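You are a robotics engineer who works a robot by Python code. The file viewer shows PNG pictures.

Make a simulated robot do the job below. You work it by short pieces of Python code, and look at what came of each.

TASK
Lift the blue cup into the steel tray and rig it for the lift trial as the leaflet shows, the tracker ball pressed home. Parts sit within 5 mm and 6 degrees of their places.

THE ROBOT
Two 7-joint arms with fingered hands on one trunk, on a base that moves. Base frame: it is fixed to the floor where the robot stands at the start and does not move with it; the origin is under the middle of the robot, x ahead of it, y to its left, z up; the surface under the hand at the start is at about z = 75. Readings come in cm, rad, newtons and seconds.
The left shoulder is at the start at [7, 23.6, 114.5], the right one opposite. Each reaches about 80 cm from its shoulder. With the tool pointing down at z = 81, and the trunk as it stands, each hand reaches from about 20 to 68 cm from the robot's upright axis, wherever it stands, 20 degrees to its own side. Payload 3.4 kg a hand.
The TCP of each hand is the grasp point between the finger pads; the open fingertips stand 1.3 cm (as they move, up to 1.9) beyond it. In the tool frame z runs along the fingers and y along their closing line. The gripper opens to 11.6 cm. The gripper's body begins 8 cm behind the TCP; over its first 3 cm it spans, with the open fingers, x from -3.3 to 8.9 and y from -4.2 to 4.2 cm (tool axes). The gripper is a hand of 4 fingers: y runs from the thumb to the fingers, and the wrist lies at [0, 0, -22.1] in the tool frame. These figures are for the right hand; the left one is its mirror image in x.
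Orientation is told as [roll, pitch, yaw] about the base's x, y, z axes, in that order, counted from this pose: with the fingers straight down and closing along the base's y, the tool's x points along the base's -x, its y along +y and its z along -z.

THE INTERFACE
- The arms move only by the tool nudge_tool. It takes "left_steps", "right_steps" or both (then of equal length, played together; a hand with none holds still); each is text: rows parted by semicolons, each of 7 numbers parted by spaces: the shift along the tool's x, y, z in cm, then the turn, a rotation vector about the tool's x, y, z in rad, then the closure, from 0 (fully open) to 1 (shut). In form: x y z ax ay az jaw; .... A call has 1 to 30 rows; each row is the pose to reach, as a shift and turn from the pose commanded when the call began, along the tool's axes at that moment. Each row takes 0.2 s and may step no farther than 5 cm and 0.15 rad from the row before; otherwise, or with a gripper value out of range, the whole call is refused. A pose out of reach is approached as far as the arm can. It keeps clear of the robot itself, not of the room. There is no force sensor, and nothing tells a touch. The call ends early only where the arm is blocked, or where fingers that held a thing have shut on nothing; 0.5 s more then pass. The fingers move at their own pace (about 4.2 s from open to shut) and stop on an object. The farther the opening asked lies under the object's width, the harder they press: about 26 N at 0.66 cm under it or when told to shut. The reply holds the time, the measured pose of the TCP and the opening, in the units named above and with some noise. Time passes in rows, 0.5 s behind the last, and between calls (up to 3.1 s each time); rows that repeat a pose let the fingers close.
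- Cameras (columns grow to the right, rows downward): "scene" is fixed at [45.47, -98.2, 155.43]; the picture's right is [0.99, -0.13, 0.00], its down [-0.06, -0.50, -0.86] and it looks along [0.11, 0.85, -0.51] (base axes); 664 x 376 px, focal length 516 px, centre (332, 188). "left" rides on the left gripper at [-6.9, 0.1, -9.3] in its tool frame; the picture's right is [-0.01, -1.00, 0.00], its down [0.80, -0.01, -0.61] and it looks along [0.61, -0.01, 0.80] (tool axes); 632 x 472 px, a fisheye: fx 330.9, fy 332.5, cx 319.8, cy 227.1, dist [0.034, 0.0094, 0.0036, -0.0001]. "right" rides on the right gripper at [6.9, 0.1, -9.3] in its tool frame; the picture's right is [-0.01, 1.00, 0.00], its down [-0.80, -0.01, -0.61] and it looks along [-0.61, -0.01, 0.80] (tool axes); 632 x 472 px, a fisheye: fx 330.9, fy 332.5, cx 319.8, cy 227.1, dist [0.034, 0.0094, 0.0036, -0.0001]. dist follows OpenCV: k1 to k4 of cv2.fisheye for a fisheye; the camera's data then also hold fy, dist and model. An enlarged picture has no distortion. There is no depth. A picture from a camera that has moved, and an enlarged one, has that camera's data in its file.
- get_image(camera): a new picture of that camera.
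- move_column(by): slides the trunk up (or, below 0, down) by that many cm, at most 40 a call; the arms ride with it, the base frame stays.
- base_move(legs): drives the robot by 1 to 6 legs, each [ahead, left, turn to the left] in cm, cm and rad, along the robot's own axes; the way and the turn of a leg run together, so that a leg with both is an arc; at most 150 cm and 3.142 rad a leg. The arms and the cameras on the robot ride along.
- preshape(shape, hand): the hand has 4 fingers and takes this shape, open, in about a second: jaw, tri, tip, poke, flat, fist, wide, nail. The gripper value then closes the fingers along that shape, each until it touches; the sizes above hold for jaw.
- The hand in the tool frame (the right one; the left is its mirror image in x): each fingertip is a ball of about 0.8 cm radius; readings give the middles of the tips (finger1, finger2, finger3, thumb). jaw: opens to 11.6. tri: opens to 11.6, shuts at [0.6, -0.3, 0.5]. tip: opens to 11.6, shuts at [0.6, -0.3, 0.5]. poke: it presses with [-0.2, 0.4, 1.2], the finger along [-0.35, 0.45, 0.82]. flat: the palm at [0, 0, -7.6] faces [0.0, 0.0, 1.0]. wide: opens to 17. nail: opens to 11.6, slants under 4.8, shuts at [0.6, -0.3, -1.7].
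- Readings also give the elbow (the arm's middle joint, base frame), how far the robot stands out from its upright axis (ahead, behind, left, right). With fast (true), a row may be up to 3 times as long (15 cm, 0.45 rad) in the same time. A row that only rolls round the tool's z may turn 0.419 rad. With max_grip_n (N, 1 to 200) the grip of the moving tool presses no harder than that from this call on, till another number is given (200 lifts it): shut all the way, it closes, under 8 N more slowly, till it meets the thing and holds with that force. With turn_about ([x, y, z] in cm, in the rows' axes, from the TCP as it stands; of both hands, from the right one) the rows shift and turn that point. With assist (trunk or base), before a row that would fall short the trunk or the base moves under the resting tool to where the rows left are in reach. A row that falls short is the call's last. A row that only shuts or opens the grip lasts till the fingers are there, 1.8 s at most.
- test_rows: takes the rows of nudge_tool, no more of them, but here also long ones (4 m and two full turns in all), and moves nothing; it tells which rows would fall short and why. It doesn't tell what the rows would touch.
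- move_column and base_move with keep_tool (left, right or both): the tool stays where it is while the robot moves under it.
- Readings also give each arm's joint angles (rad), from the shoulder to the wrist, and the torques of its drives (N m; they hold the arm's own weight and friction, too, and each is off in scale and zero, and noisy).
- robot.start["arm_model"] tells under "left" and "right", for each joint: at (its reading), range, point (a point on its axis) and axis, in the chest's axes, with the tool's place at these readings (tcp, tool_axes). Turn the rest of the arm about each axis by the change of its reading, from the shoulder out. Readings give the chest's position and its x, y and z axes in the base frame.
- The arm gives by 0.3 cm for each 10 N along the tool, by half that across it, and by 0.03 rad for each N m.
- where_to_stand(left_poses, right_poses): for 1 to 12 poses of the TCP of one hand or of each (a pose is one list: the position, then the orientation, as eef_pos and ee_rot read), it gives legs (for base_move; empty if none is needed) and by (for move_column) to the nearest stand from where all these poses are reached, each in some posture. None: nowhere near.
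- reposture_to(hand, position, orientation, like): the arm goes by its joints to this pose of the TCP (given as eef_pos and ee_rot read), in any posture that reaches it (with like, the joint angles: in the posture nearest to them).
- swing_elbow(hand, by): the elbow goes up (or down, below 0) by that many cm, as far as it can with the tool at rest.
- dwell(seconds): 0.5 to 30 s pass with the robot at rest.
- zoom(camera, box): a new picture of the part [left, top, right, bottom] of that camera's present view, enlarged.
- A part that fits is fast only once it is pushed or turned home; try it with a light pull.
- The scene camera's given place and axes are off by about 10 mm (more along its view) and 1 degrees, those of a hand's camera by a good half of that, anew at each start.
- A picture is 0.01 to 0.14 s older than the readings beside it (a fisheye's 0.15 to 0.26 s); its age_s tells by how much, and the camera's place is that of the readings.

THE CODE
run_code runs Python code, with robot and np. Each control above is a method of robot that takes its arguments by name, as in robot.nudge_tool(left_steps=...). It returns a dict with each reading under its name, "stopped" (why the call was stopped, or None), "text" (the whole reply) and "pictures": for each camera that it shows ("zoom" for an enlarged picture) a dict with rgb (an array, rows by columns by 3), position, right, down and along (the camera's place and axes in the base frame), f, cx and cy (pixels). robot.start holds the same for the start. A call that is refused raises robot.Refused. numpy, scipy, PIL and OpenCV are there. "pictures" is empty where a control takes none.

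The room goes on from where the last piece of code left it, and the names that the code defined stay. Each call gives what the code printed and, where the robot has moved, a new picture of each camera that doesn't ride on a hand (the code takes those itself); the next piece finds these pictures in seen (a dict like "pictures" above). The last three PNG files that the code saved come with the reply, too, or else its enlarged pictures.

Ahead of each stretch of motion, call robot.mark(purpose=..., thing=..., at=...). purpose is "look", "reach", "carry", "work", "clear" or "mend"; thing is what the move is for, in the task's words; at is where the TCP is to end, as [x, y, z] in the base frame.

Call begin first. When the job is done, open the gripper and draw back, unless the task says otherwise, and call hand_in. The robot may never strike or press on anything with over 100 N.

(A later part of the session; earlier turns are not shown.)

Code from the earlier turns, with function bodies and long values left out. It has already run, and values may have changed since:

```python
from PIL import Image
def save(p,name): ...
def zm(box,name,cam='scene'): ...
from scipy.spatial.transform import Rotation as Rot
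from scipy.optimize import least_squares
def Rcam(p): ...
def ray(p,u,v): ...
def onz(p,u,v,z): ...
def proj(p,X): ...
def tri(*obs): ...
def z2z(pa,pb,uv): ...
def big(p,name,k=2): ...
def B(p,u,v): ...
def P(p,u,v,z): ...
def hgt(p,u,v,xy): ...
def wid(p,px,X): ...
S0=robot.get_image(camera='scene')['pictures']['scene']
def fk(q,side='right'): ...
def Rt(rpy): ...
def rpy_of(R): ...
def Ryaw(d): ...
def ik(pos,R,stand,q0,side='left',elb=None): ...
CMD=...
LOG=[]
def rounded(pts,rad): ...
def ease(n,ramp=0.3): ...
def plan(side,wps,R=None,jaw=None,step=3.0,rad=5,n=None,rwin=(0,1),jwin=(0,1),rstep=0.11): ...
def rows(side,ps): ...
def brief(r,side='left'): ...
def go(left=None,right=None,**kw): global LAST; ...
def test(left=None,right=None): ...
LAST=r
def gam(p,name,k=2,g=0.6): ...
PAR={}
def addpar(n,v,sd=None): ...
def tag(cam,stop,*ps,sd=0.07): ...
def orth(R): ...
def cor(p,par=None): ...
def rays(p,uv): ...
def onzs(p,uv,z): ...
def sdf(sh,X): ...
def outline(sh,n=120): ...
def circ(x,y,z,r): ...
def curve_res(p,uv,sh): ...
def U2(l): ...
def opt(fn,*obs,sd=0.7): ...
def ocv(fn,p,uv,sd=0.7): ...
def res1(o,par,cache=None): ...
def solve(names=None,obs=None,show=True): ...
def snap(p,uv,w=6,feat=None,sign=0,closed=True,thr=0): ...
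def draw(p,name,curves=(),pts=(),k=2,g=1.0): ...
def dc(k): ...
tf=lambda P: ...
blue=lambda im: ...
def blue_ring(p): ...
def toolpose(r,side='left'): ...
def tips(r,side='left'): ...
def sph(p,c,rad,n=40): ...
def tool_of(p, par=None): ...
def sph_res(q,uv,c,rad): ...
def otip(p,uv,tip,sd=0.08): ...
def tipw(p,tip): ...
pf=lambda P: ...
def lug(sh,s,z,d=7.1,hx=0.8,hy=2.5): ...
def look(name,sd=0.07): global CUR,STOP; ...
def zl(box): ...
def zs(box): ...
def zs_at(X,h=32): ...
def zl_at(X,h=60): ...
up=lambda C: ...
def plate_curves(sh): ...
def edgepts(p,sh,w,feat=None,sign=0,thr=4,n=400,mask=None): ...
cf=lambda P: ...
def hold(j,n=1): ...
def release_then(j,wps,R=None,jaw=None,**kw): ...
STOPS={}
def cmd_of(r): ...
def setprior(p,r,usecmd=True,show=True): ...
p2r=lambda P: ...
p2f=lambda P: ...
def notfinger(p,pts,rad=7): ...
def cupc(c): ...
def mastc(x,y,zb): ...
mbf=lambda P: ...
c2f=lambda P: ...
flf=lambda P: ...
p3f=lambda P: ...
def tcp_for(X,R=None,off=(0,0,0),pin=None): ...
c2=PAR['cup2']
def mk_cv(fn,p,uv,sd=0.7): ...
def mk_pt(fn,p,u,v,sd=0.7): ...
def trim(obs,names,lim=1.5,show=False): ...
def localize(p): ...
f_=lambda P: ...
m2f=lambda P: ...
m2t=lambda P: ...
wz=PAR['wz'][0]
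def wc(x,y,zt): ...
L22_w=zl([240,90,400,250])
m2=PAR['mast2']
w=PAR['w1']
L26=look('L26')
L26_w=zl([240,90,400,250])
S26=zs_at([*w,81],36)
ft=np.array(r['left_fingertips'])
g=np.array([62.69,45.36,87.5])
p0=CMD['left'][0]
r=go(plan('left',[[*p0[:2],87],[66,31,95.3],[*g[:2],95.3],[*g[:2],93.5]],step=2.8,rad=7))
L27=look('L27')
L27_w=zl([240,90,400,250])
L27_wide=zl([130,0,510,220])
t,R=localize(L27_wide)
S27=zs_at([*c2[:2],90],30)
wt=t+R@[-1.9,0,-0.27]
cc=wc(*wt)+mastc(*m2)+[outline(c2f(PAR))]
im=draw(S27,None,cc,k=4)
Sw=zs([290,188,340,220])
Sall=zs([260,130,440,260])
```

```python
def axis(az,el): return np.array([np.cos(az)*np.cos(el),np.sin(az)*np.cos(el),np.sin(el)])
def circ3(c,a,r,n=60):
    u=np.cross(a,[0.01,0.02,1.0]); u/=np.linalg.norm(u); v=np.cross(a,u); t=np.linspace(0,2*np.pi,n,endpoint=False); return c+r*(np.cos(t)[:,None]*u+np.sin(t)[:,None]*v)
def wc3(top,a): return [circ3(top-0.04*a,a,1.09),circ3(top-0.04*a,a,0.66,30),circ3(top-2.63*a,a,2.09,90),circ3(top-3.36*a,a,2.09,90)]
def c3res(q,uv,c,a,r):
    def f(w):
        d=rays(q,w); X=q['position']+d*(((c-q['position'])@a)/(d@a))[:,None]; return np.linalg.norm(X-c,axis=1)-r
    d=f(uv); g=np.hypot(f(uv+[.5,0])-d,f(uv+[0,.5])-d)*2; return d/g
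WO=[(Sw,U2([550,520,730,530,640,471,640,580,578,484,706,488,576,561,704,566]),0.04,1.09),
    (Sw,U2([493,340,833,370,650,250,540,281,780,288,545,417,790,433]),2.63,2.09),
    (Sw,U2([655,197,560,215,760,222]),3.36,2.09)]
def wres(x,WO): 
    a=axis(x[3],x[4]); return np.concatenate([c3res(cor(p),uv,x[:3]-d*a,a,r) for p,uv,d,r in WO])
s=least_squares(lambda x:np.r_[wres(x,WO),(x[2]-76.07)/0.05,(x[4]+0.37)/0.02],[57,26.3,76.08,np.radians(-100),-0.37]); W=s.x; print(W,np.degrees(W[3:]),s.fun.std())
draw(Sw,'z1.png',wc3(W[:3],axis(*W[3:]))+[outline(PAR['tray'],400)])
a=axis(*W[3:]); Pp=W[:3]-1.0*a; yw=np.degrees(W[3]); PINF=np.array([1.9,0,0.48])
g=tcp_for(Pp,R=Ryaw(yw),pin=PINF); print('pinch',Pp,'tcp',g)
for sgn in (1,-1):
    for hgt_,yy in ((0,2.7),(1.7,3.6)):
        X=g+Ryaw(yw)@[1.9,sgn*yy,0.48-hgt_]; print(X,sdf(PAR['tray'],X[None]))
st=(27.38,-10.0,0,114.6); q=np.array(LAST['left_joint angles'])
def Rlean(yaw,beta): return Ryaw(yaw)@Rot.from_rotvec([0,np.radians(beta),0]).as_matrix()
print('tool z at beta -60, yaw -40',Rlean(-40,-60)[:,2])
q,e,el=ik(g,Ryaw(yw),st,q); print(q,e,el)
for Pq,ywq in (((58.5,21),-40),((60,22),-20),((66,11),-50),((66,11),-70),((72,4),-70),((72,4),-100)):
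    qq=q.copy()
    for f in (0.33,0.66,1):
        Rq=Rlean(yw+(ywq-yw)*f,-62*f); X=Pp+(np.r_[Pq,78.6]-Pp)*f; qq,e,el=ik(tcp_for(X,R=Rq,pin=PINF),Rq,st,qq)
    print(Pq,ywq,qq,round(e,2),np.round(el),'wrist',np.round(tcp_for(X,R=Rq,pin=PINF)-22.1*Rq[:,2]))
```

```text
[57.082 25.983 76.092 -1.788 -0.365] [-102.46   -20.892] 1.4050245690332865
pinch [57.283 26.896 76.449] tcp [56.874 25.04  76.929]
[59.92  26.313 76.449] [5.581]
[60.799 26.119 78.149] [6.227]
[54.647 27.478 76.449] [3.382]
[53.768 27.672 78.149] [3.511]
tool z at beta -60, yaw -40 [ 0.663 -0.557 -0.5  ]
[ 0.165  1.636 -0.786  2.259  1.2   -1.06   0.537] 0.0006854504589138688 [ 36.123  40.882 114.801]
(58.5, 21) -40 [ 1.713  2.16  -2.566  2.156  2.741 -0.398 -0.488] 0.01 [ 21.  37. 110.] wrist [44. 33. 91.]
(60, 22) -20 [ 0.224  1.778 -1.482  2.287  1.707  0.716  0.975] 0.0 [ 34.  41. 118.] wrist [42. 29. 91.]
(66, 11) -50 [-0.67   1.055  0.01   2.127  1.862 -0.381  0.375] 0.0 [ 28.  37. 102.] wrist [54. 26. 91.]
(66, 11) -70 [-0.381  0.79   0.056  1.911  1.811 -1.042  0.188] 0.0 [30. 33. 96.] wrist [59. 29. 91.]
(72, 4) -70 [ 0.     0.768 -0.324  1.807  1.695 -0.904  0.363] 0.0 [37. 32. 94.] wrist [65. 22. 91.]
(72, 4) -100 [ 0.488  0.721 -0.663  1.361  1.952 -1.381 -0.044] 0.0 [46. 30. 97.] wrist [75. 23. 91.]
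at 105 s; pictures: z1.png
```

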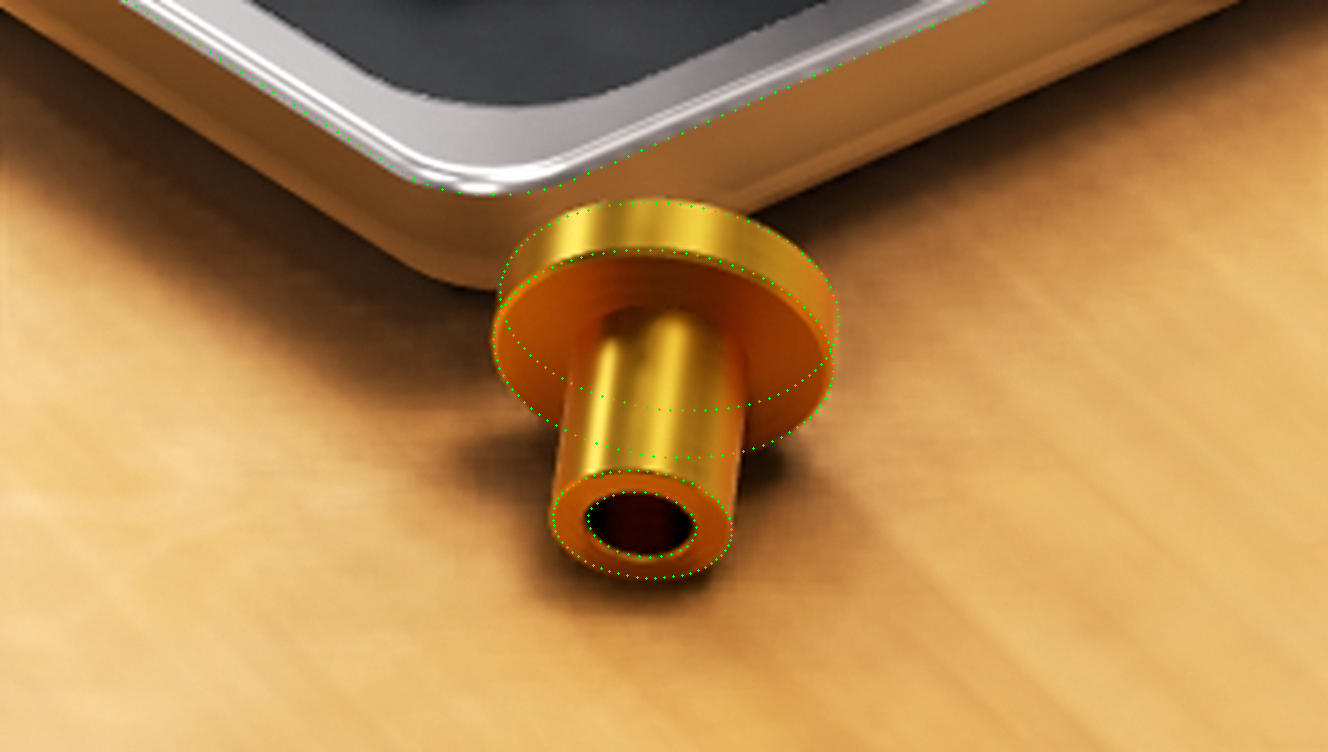

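```python
robot.mark(purpose='mend',thing='fallen second brass weight: pick it up by its neck',at=[float(v) for v in g])
ps=plan('left',[[59.5,32,92.5],[*g[:2],86],[*g[:2],82]],Ryaw(yw),jaw=0.66,step=2.4,rad=6)
test(ps); r=go(ps); print(r['left_fingertips'])
L28=look('L28'); RD28=r; setprior(L28,r); L28_w=zl([240,110,400,260]); L28_wide=zl([200,200,440,400])
draw(L28_w,'z1.png',wc3(W[:3],a)); draw(L28,'z2.png',wc3(W[:3],a)+[outline(PAR['tray'],400)])
```

```text
every row is in reach
left fingertips at the last pose, as now bent (base frame): [[57.9, 23.0, 81.6], [58.7, 26.7, 81.6], [55.8, 27.3, 81.7], [55.0, 23.7, 81.6]]
t 108.3 stopped None pos [56.78, 25.02, 82.03] rot [-0.006, 0.003, -1.795] w 3.79
   cmd [56.874 25.04  82.   ] [ 0.     0.    -1.788] q [1.206, 1.712, -1.634, 2.361, 1.293, -1.244, 0.473] tq [4.47, 2.12, 4.78, 1.24, -0.1, 0.04, 0.02] elb [33.11, 40.96, 114.8] chest [27.28, -10.01, 114.7]
[[-1.91, 2.79, 0.46], [1.89, 2.8, 0.46], [1.87, -2.88, 0.51], [-1.81, -2.76, 0.53]]
L28 cam-cmd [-0.026 -0.062 -0.029] eef-cmd [-0.094 -0.02   0.03 ] rot cam [-0.005  0.004 -0.007] rot eef [-0.006  0.003 -0.007]
at 108 s; pictures: scene, z1.png, z2.png
```

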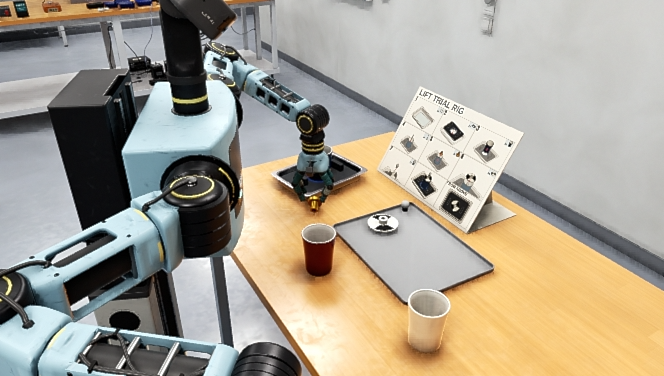

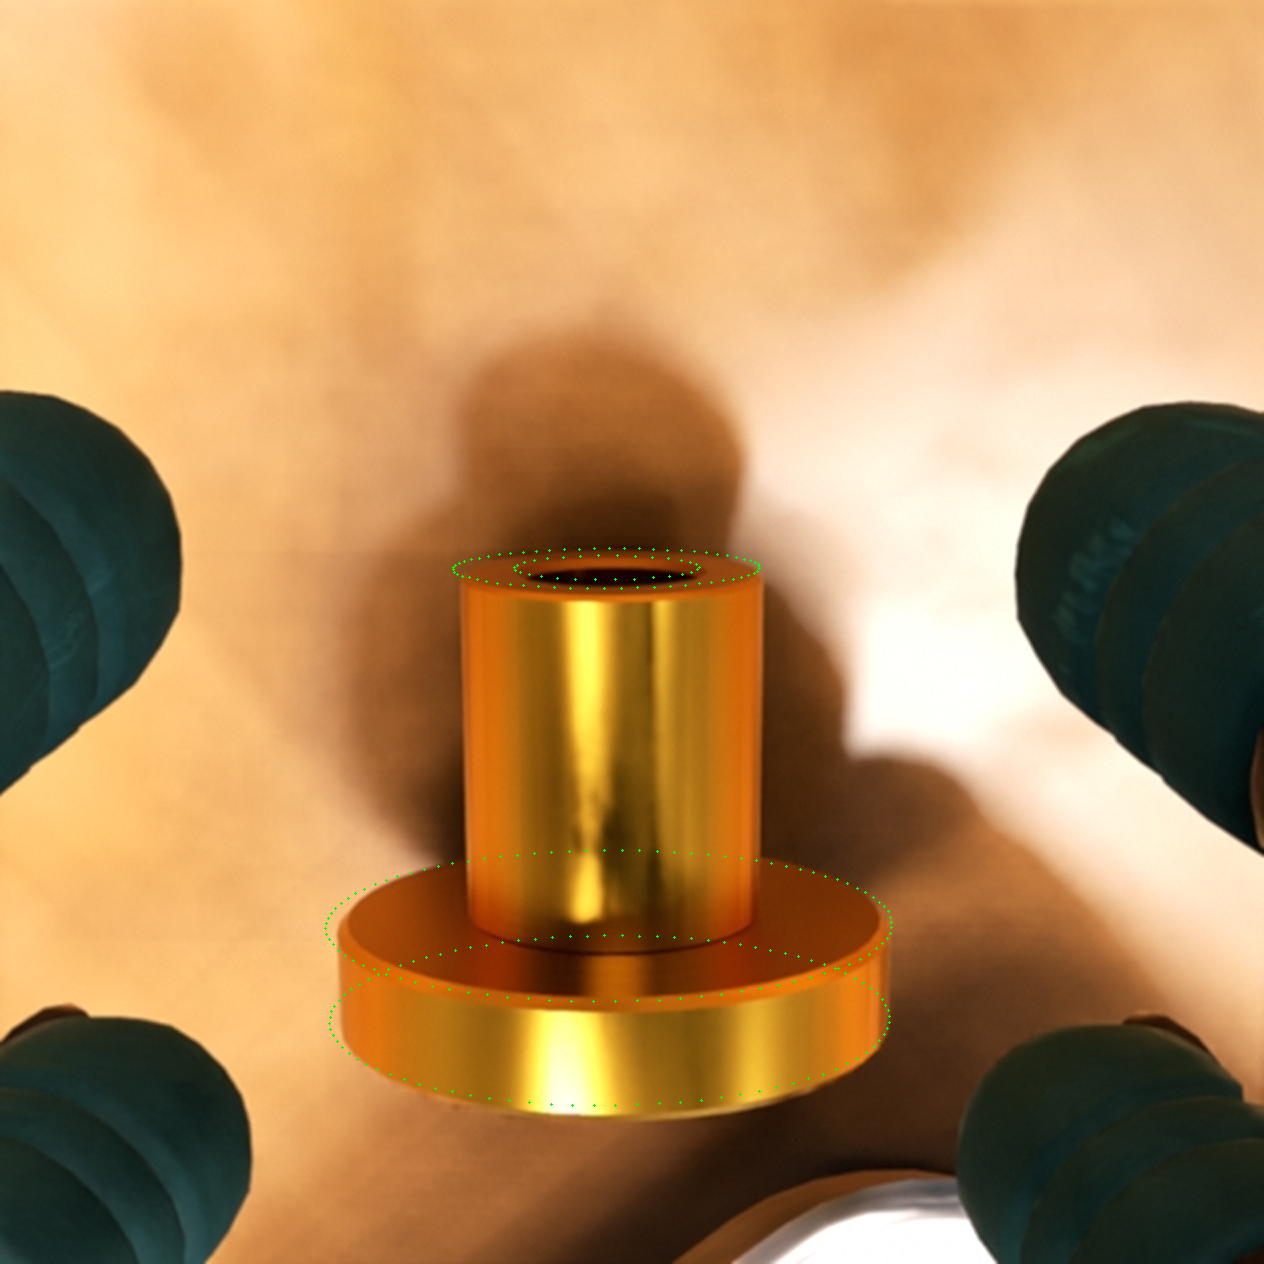

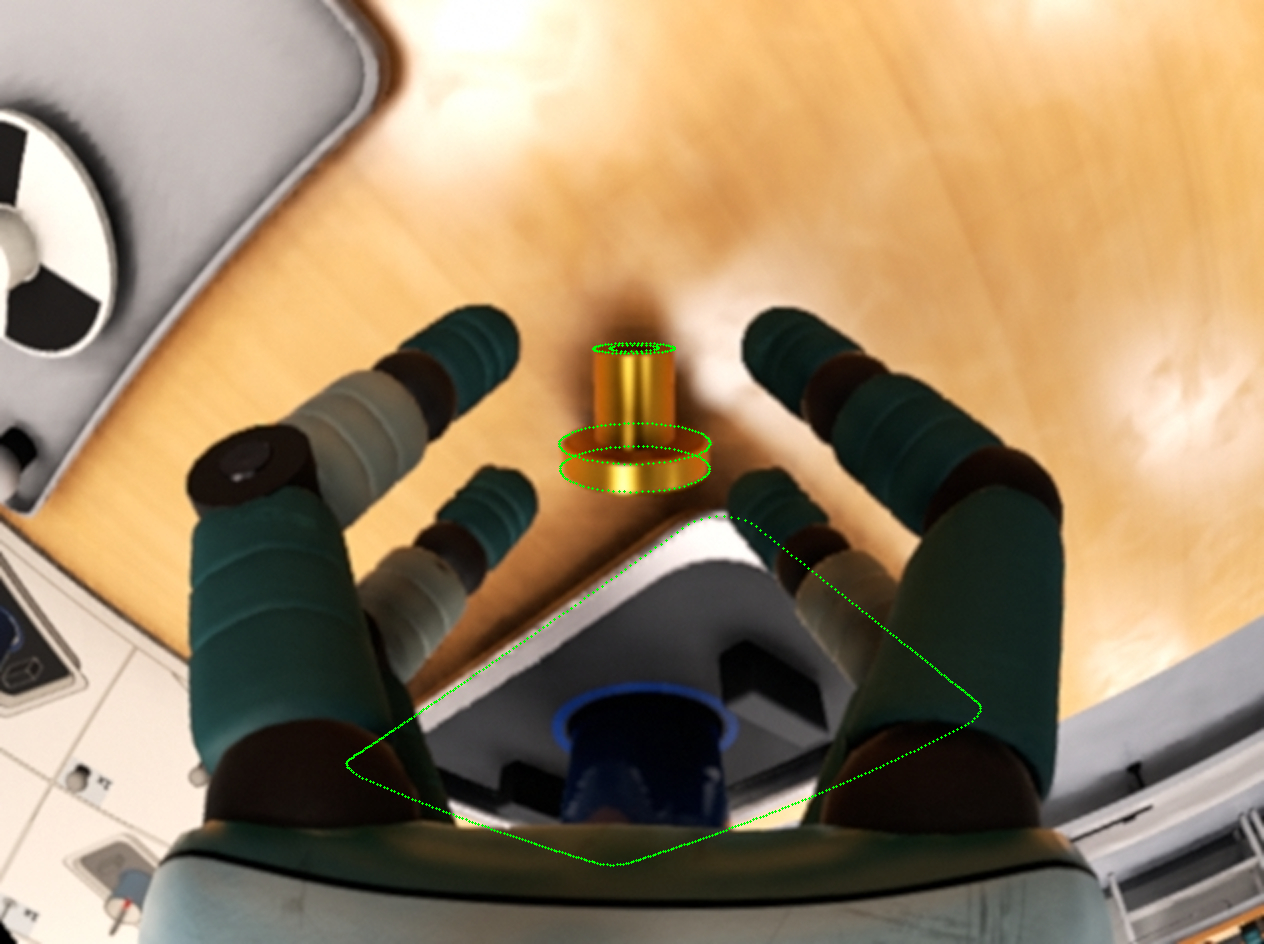

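```python
WO2=WO+[(L28_w,U2([461,580,763,579,612,601,612,557]),0.04,1.09),(L28_w,U2([337,938,889,934,614,1010,430,878,800,875]),2.63,2.09),(L28_w,U2([341,1028,886,1025,614,1118,450,1097,780,1097]),3.36,2.09)]
s=least_squares(lambda x:np.r_[wres(x,WO2),(x[4]+0.37)/0.02],W); W=s.x; print(W,np.degrees(W[3:]),s.fun.std())
a=axis(*W[3:]); Pp=W[:3]-1.0*a; t,R=tool_of(L28); off=t-CMD['left'][0]
g=tcp_for(Pp-[0,0,0.1],R=R,pin=PINF,off=off); print(g)
ps=plan('left',[g],step=1.2); ps+=[(g,ps[-1][1],0.66),(g,ps[-1][1],1.0)]
r=go(ps,max_grip_n=15); print(r['left_fingertips'])
L29=look('L29'); RD29=r; setprior(L29,r); L29_w=zl([230,150,410,340])
draw(L29_w,'z1.png',wc3(W[:3],a)); S29=zs_at(Pp+[0,0,2],24); draw(S29,'z2.png',wc3(W[:3],a))
```

```text
[57.089 26.15  75.988 -1.788 -0.358] [-102.439  -20.492] 1.4890702556096855
[56.916 25.243 76.71 ]
t 111.8 stopped None pos [56.84, 25.26, 76.75] rot [-0.004, 0.005, -1.796] w 0.69
   cmd [56.916 25.243 76.71 ] [ 0.     0.    -1.788] q [1.107, 1.623, -1.712, 2.262, 1.175, -1.107, 0.51] tq [5.54, 3.18, 4.94, 2.09, -0.01, -0.06, -0.01] elb [35.02, 40.83, 113.73] chest [27.3, -10.0, 114.7]
[[-1.91, 0.58, 0.35], [1.9, 1.72, 0.45], [1.89, -1.73, 0.46], [-1.83, -0.67, 0.39]]
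L29 cam-cmd [-0.052 -0.057  0.004] eef-cmd [-0.076  0.017  0.04 ] rot cam [-0.005  0.003 -0.009] rot eef [-0.004  0.005 -0.008]
at 112 s; pictures: scene, z1.png, z2.png
```

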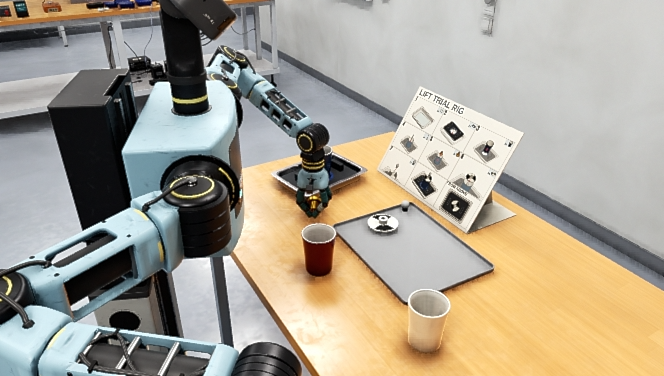

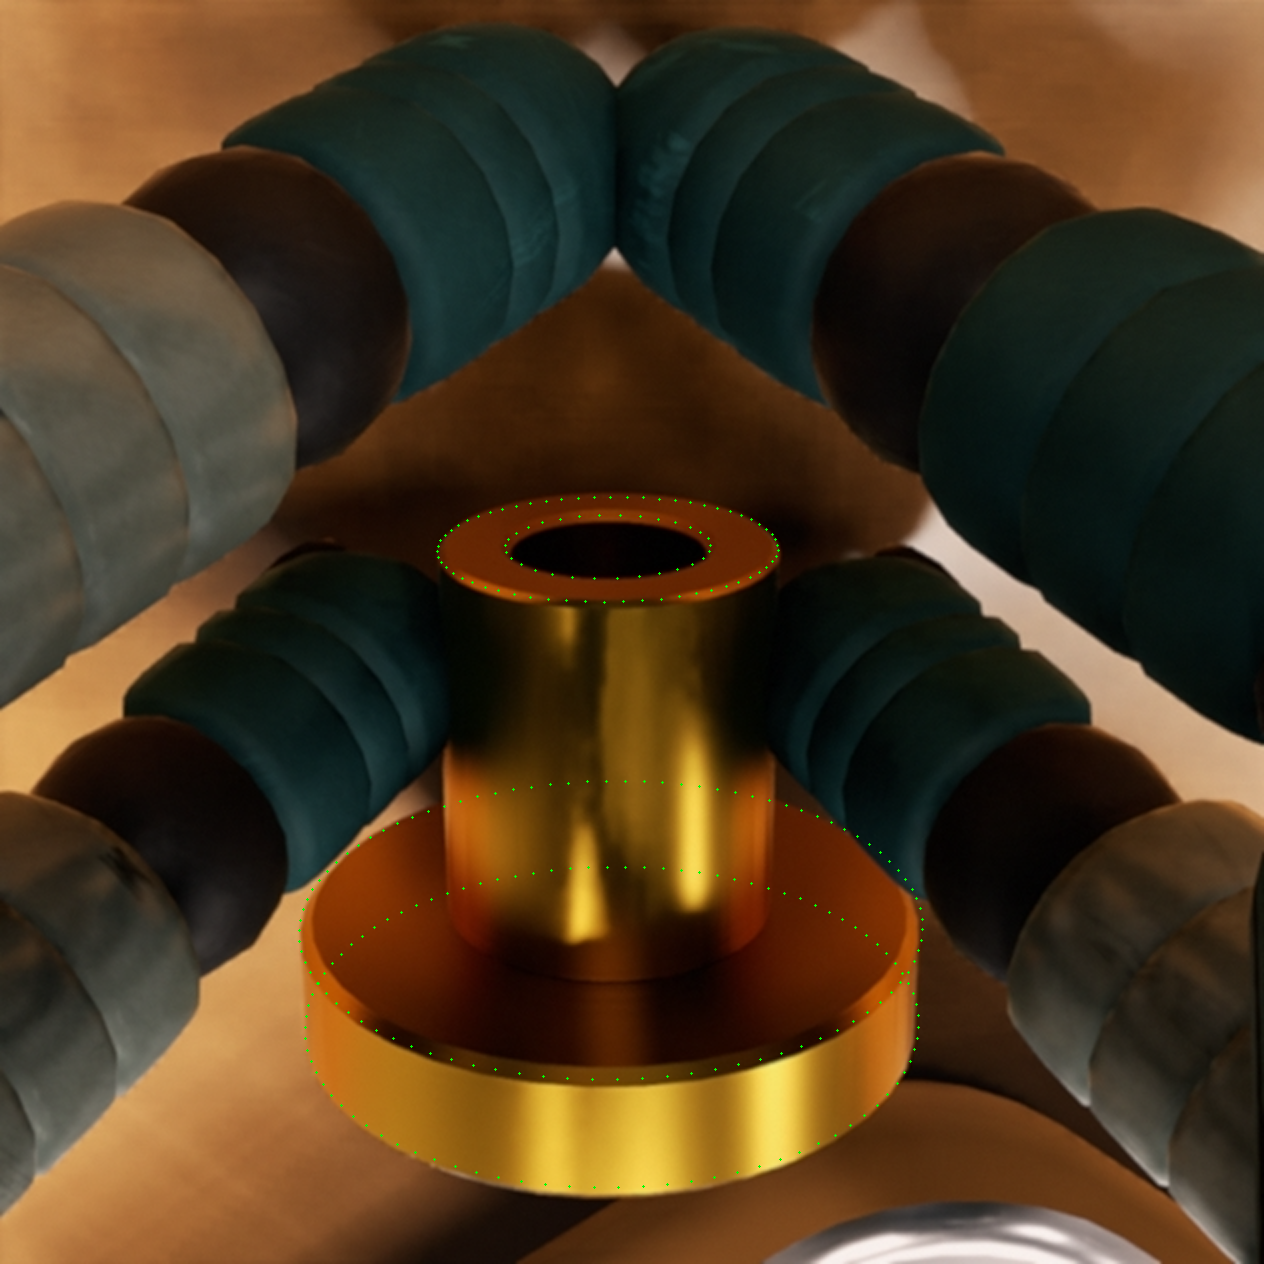

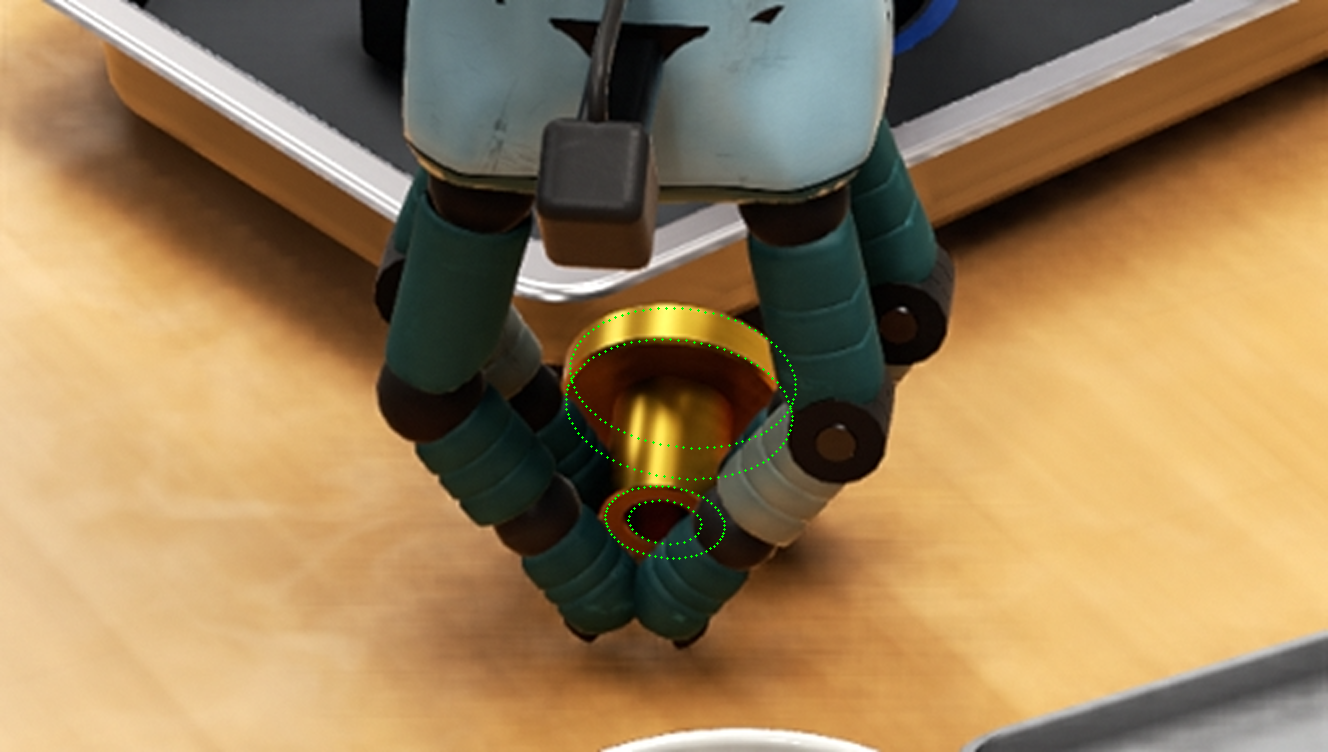

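```python
robot.mark(purpose='mend',thing='fallen second brass weight: stand it upright',at=[68,8,80])
p0=CMD['left'][0]
r=go(plan('left',[p0+[0.2,-0.6,2.6],p0+[1.5,-3,4.2]],step=0.9,rad=2)); print(r['left_fingertips'])
L30=look('L30'); RD30=r; setprior(L30,r); L30_w=zl([230,150,410,340])
t29,R29=tool_of(L29); t,R=tool_of(L30); Wt=R29.T@(W[:3]-t29); Wa=R29.T@a
cc=wc3(t+R@Wt,R@Wa)
draw(L30_w,'z1.png',cc); S30=zs_at(t+R@Wt,24); draw(S30,'z2.png',cc)
```

```text
t 115.0 stopped None pos [58.31, 22.07, 81.11] rot [-0.002, 0.005, -1.787] w 0.01
   cmd [58.416 22.243 80.91 ] [ 0.     0.    -1.788] q [1.169, 1.58, -1.611, 2.339, 1.255, -1.262, 0.595] tq [6.06, 2.35, 5.3, 1.51, 0.02, -0.05, -0.02] elb [36.46, 41.03, 113.35] chest [27.29, -10.02, 114.7]
[[-1.97, 0.68, 0.65], [1.84, 0.77, 0.51], [1.84, -0.59, 0.47], [-1.84, -0.63, 0.63]]
L30 cam-cmd [-0.156 -0.067  0.154] eef-cmd [-0.106 -0.173  0.2  ] rot cam [-0.004  0.002  0.001] rot eef [-0.002  0.005  0.001]
at 115 s; pictures: scene, z1.png, z2.png
```

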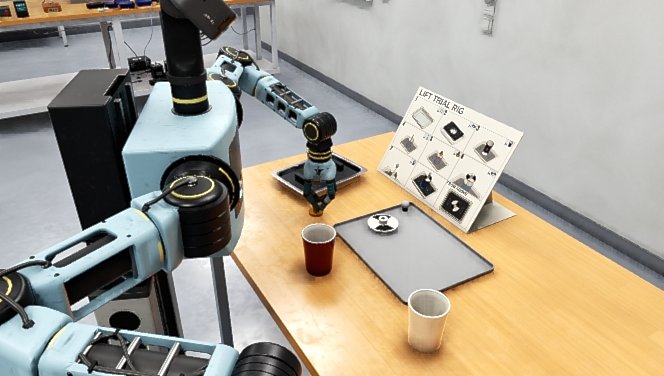

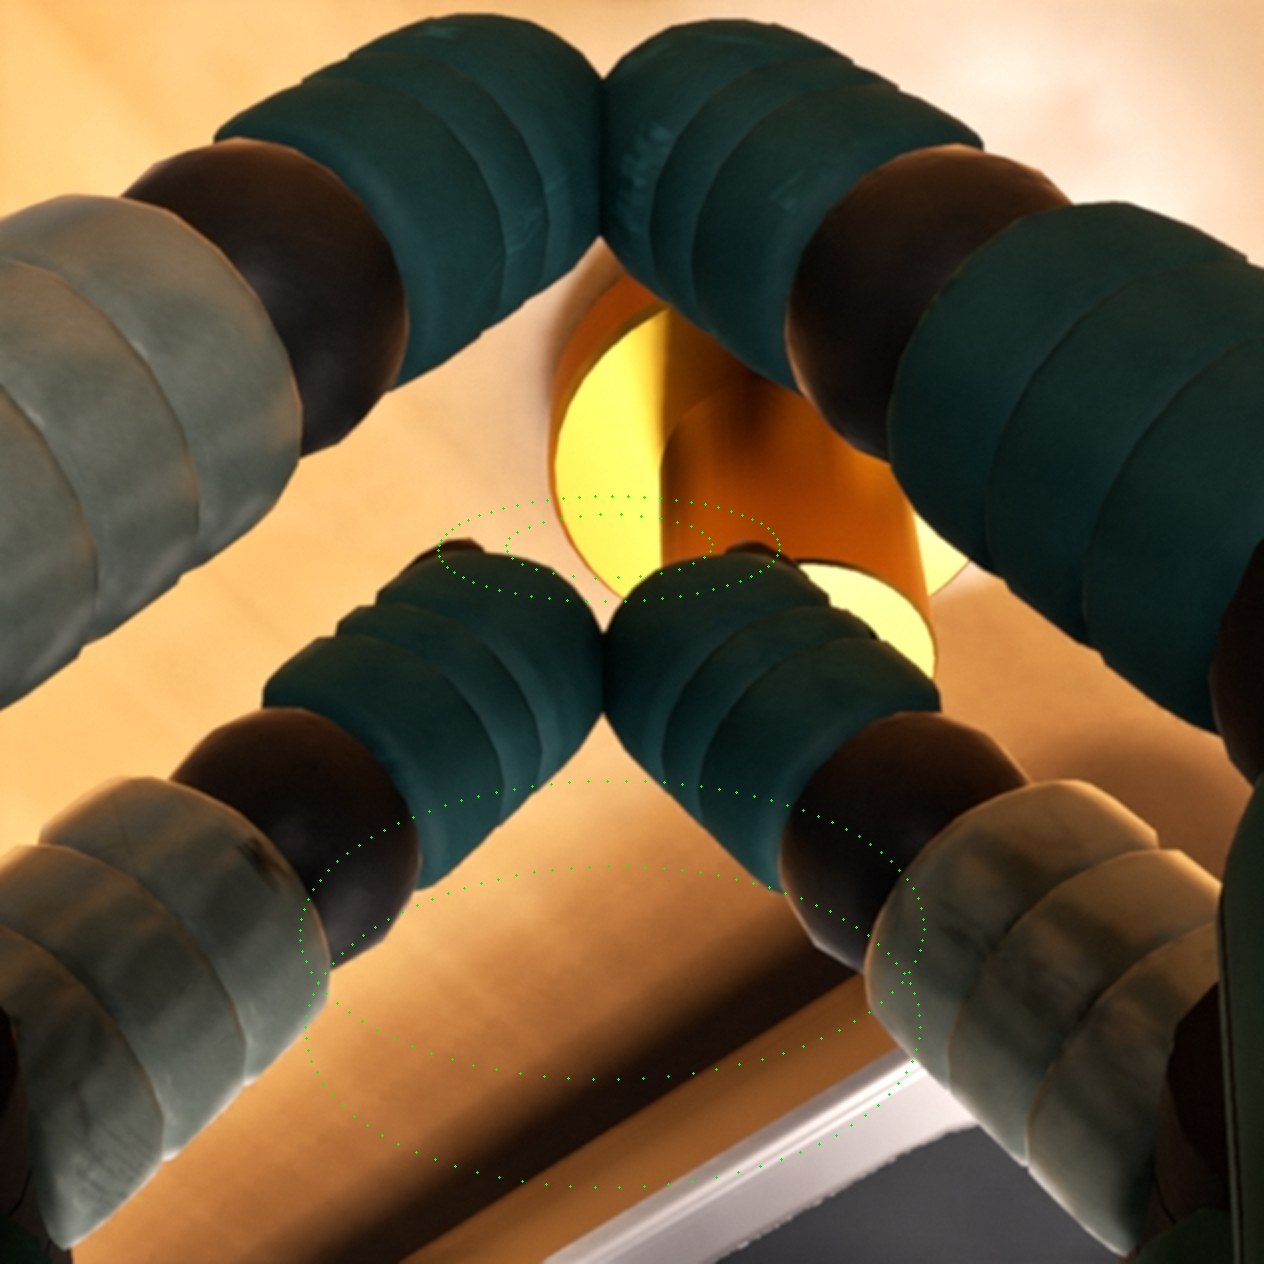

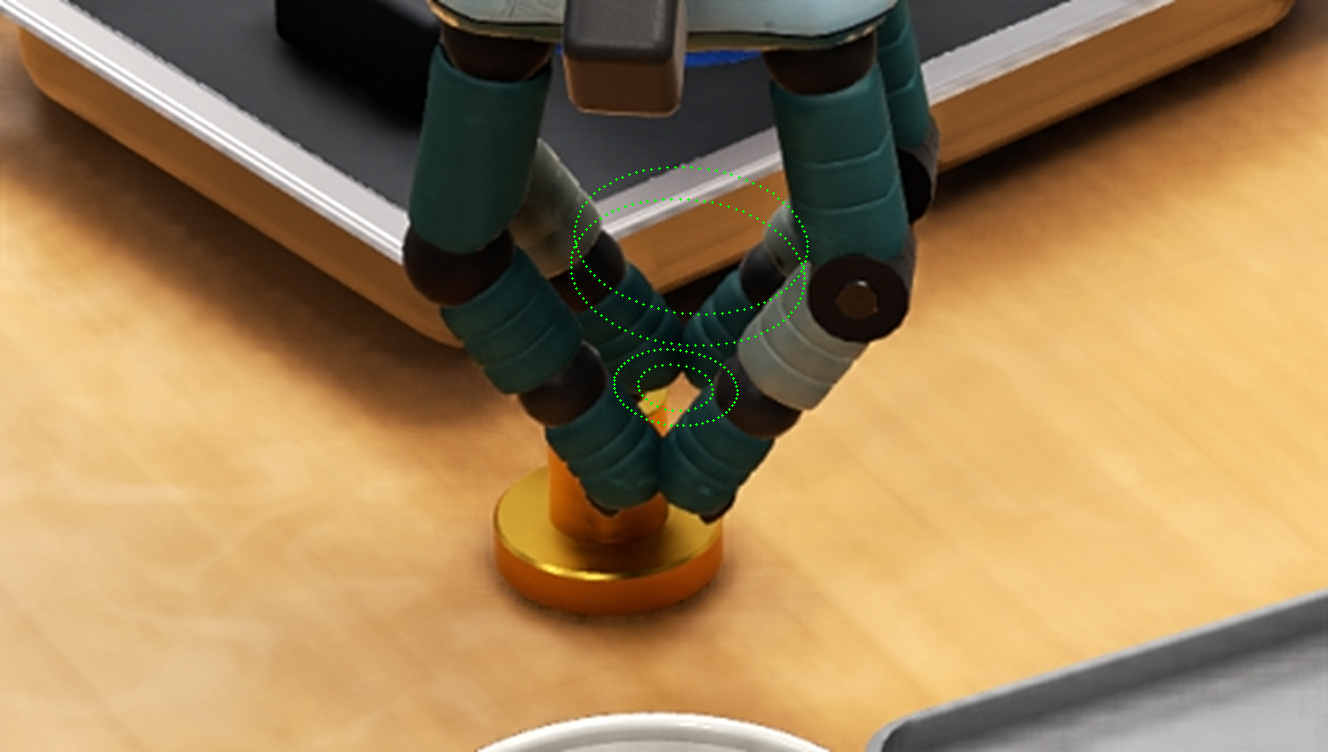

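```python
q=cor(S30); up_=np.array([0,0,1.])
WO3=[(S30,U2([494,520,722,528,606,580,530,562,680,566]),2.63,2.09),(S30,U2([606,614,530,597,690,594]),3.36,2.09),(L30_w,U2([548,465,575,555,615,598,945,588]),2.63,2.09),(L30_w,U2([838,561,900,585,938,660]),0.04,1.09)]
s=least_squares(lambda x:wres(np.r_[x,0,np.pi/2],WO3),[57.5,26,78.35]); W3=s.x; print(W3,s.fun.std())
Rr=Ryaw(-160); g=tcp_for(W3-[0,0,1.05],R=Rr,off=(0,0.03,0.03)); print(g)
print([round(float(sdf(PAR['tray'],(g+Rr@[sx*1.9,-3.1,0])[None])[0]),1) for sx in(-1,1)])
robot.mark(purpose='mend',thing='second brass weight: grip it anew, now upright',at=[float(v) for v in g])
r=go(plan('left',[[*g[:2],81.2]],Rr,jaw=0.69,n=11,jwin=(0,0.8)))
L31=look('L31'); RD31=r; setprior(L31,r); L31_w=zl([240,90,400,250])
draw(L31_w,'z1.png',wc(*W3)); S31=zs_at(W3,24); draw(S31,'z2.png',wc(*W3))
```

```text
[57.666 26.141 78.387] 0.3439409331403311
[59.433 26.754 77.787]
[1.7, 2.4]
t 117.8 stopped None pos [59.32, 26.64, 81.33] rot [-0.002, -0.003, -2.792] w 3.46
   cmd [59.433 26.754 81.2  ] [ 0.     0.    -2.793] q [1.127, 1.655, -1.548, 2.239, 1.332, -1.227, -0.592] tq [5.57, 3.58, 5.37, 1.37, -0.1, -0.11, -0.03] elb [34.95, 41.2, 114.38] chest [27.3, -10.01, 114.7]
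L31 cam-cmd [ 0.064 -0.024  0.132] eef-cmd [-0.113 -0.114  0.13 ] rot cam [-0.003 -0.001 -0.002] rot eef [-0.002 -0.003  0.001]
at 118 s; pictures: scene, z1.png, z2.png
```

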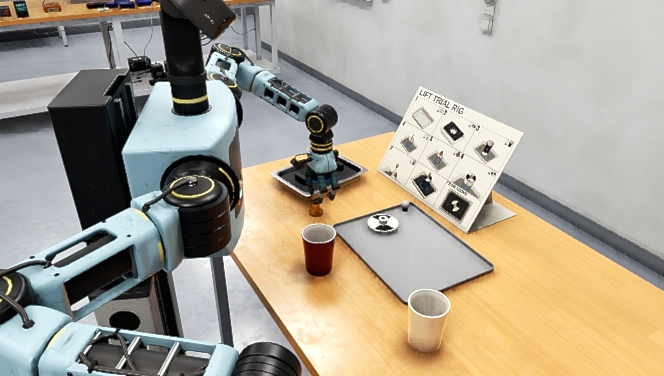

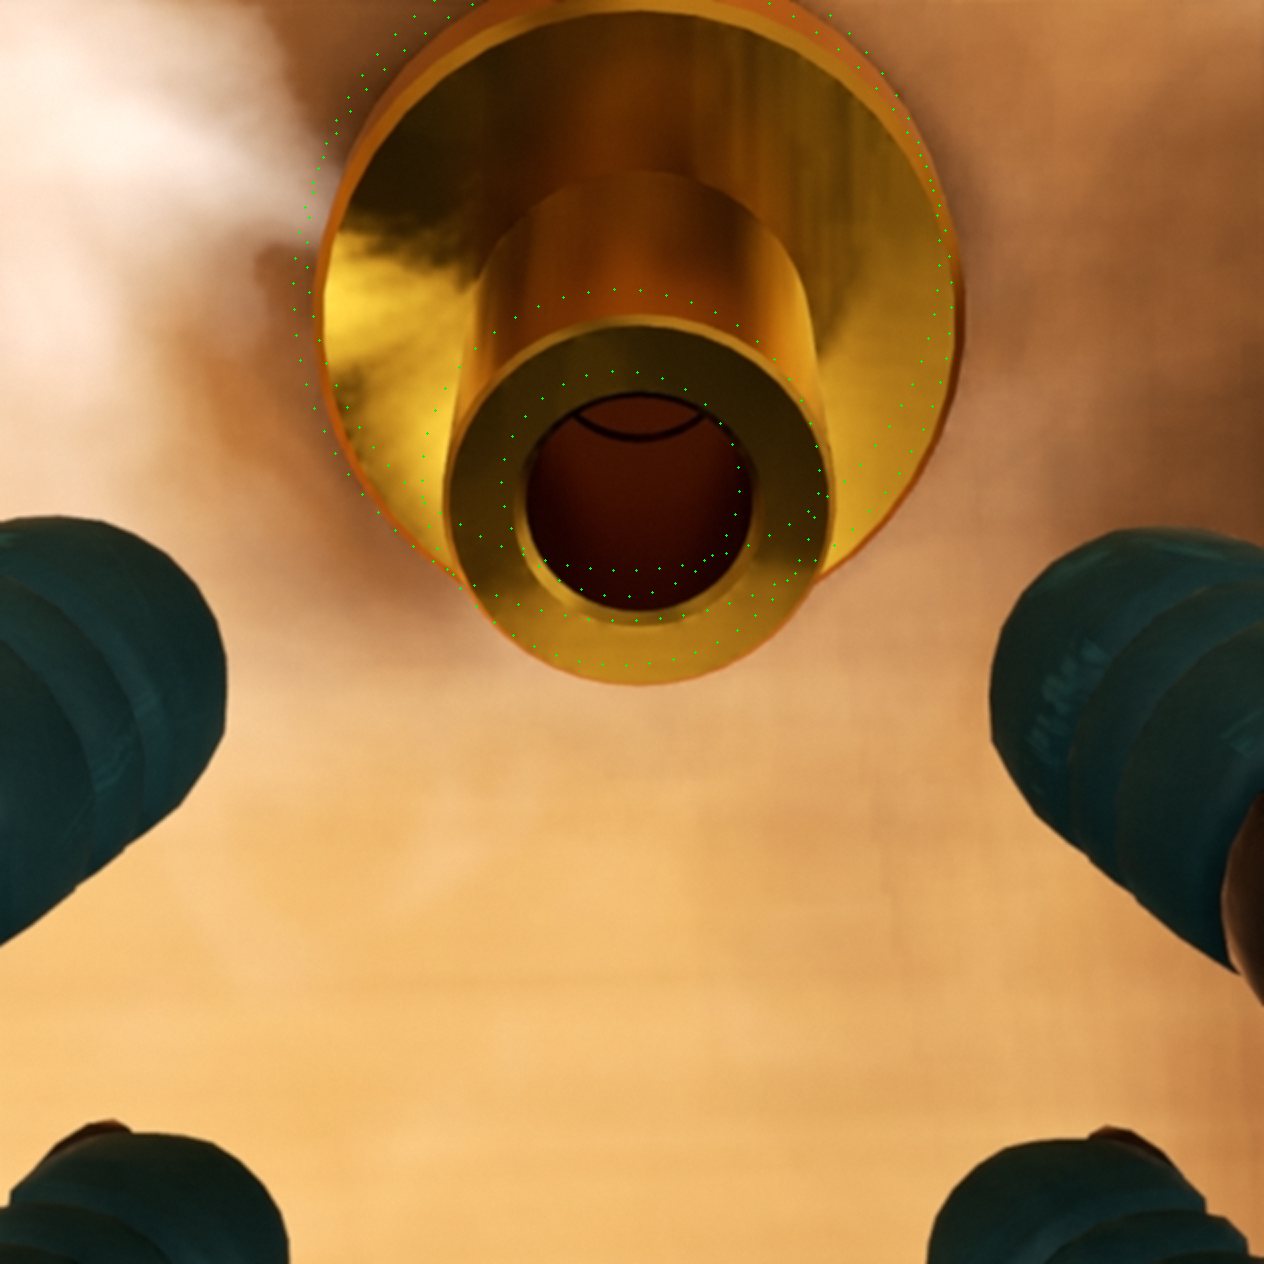

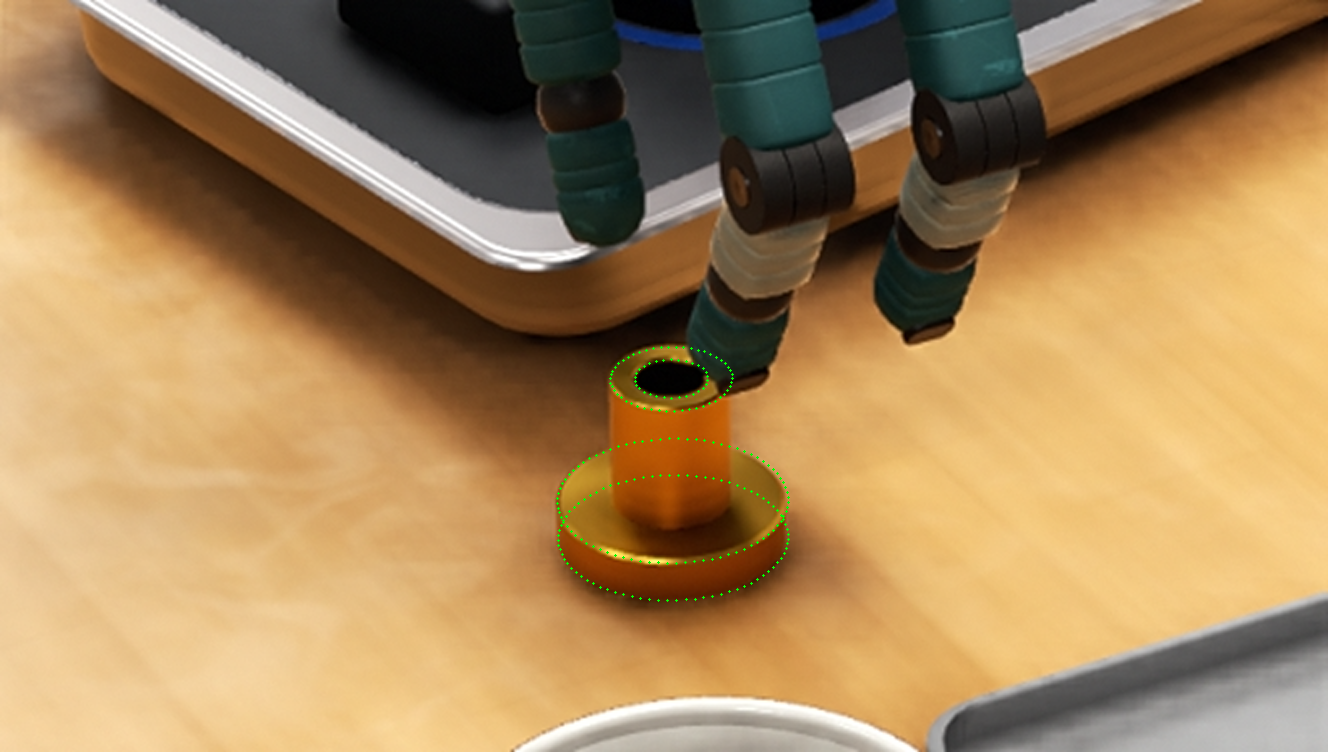

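```python
def intool(p,X):
    t,R=tool_of(STOPS[p['stop']][0]); return R.T@(X-t)
def fitw(p,top,fl,x0):
    WOx=[(p,U2(top),0.04,1.09),(p,U2(fl),2.63,2.09)]
    s=least_squares(lambda x:wres(np.r_[x,0,np.pi/2],WOx),x0); return s.x,intool(p,s.x),round(s.fun.std(),2)
print('L31',fitw(L31_w,[443,505,835,505,640,314,640,686],[314,320,966,320,385,515,900,507],W3))
print('L22',fitw(L22_w,[353,770,838,770,596,544,596,983],[203,490,1001,490,600,116],[66.15,13.45,78.8]))
print('L26',fitw(L26_w,[369,750,855,750,612,529,612,961],[222,480,1010,480,616,109],[67.2,7.7,78.7]))
X=onz(*B(cor(L31_w),639,507),W3[2]); print(X,intool(L31_w,X))
for i in range(1,len(LOG)): print(LOG[i][2]['time_s'],end=' ')
```

```text
L31 (array([57.744, 26.284, 78.441]), array([-1.707, -0.17 ,  2.867]), np.float64(0.61))
L22 (array([66.094, 13.534, 78.846]), array([-1.941,  0.022, -0.501]), np.float64(1.49))
L26 (array([67.22 ,  7.78 , 78.835]), array([-1.93 , -0.051, -0.323]), np.float64(0.37))
[57.744 26.28  78.387] [-1.709 -0.166  2.92 ]
11.7 15.9 17.3 18.8 20.5 27.2 29.2 32.2 37.3 39.9 47.5 50.4 53.2 58.6 60.0 61.7 68.0 70.8 71.7 74.4 78.1 81.8 86.3 89.3 92.5 97.7 99.2 104.7 108.3 111.8 115.0 117.8
at 118 s; pictures: none, as the robot has not moved
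```

```python
g=CMD['left'][0]+CMD['left'][1]@[0.15,-0.17,3.45]
ps=plan('left',[g],step=1.1); Rr=ps[-1][1]; ps+=[(g,Rr,0.69),(g,Rr,0.96),(g,Rr,0.96),(g,Rr,0.96)]
r=go(ps,max_grip_n=18); print(r['left_fingertips'])
L32=look('L32'); RD32=r; setprior(L32,r); L32_w=zl([240,90,400,250])
draw(L32_w,'z1.png',wc(*W3)); S32=zs_at(W3,24); draw(S32,'z2.png',wc(*W3))
```

```text
t 120.5 stopped None pos [59.5, 27.06, 77.81] rot [-0.003, -0.002, -2.792] w 1.56
   cmd [59.515 26.965 77.75 ] [ 0.     0.    -2.793] q [1.066, 1.6, -1.593, 2.171, 1.265, -1.136, -0.581] tq [6.62, 4.19, 5.69, 1.73, -0.01, -0.13, -0.04] elb [36.01, 40.9, 113.61] chest [27.31, -9.99, 114.7]
[[-1.94, 1.67, 0.48], [1.94, 0.53, 0.04], [1.95, -0.56, 0.1], [-1.74, -1.51, 0.45]]
L32 cam-cmd [-0.039  0.165  0.035] eef-cmd [-0.015  0.095  0.06 ] rot cam [-0.001 -0.002  0.   ] rot eef [-0.003 -0.002  0.001]
at 121 s; pictures: scene, z1.png, z2.png
```

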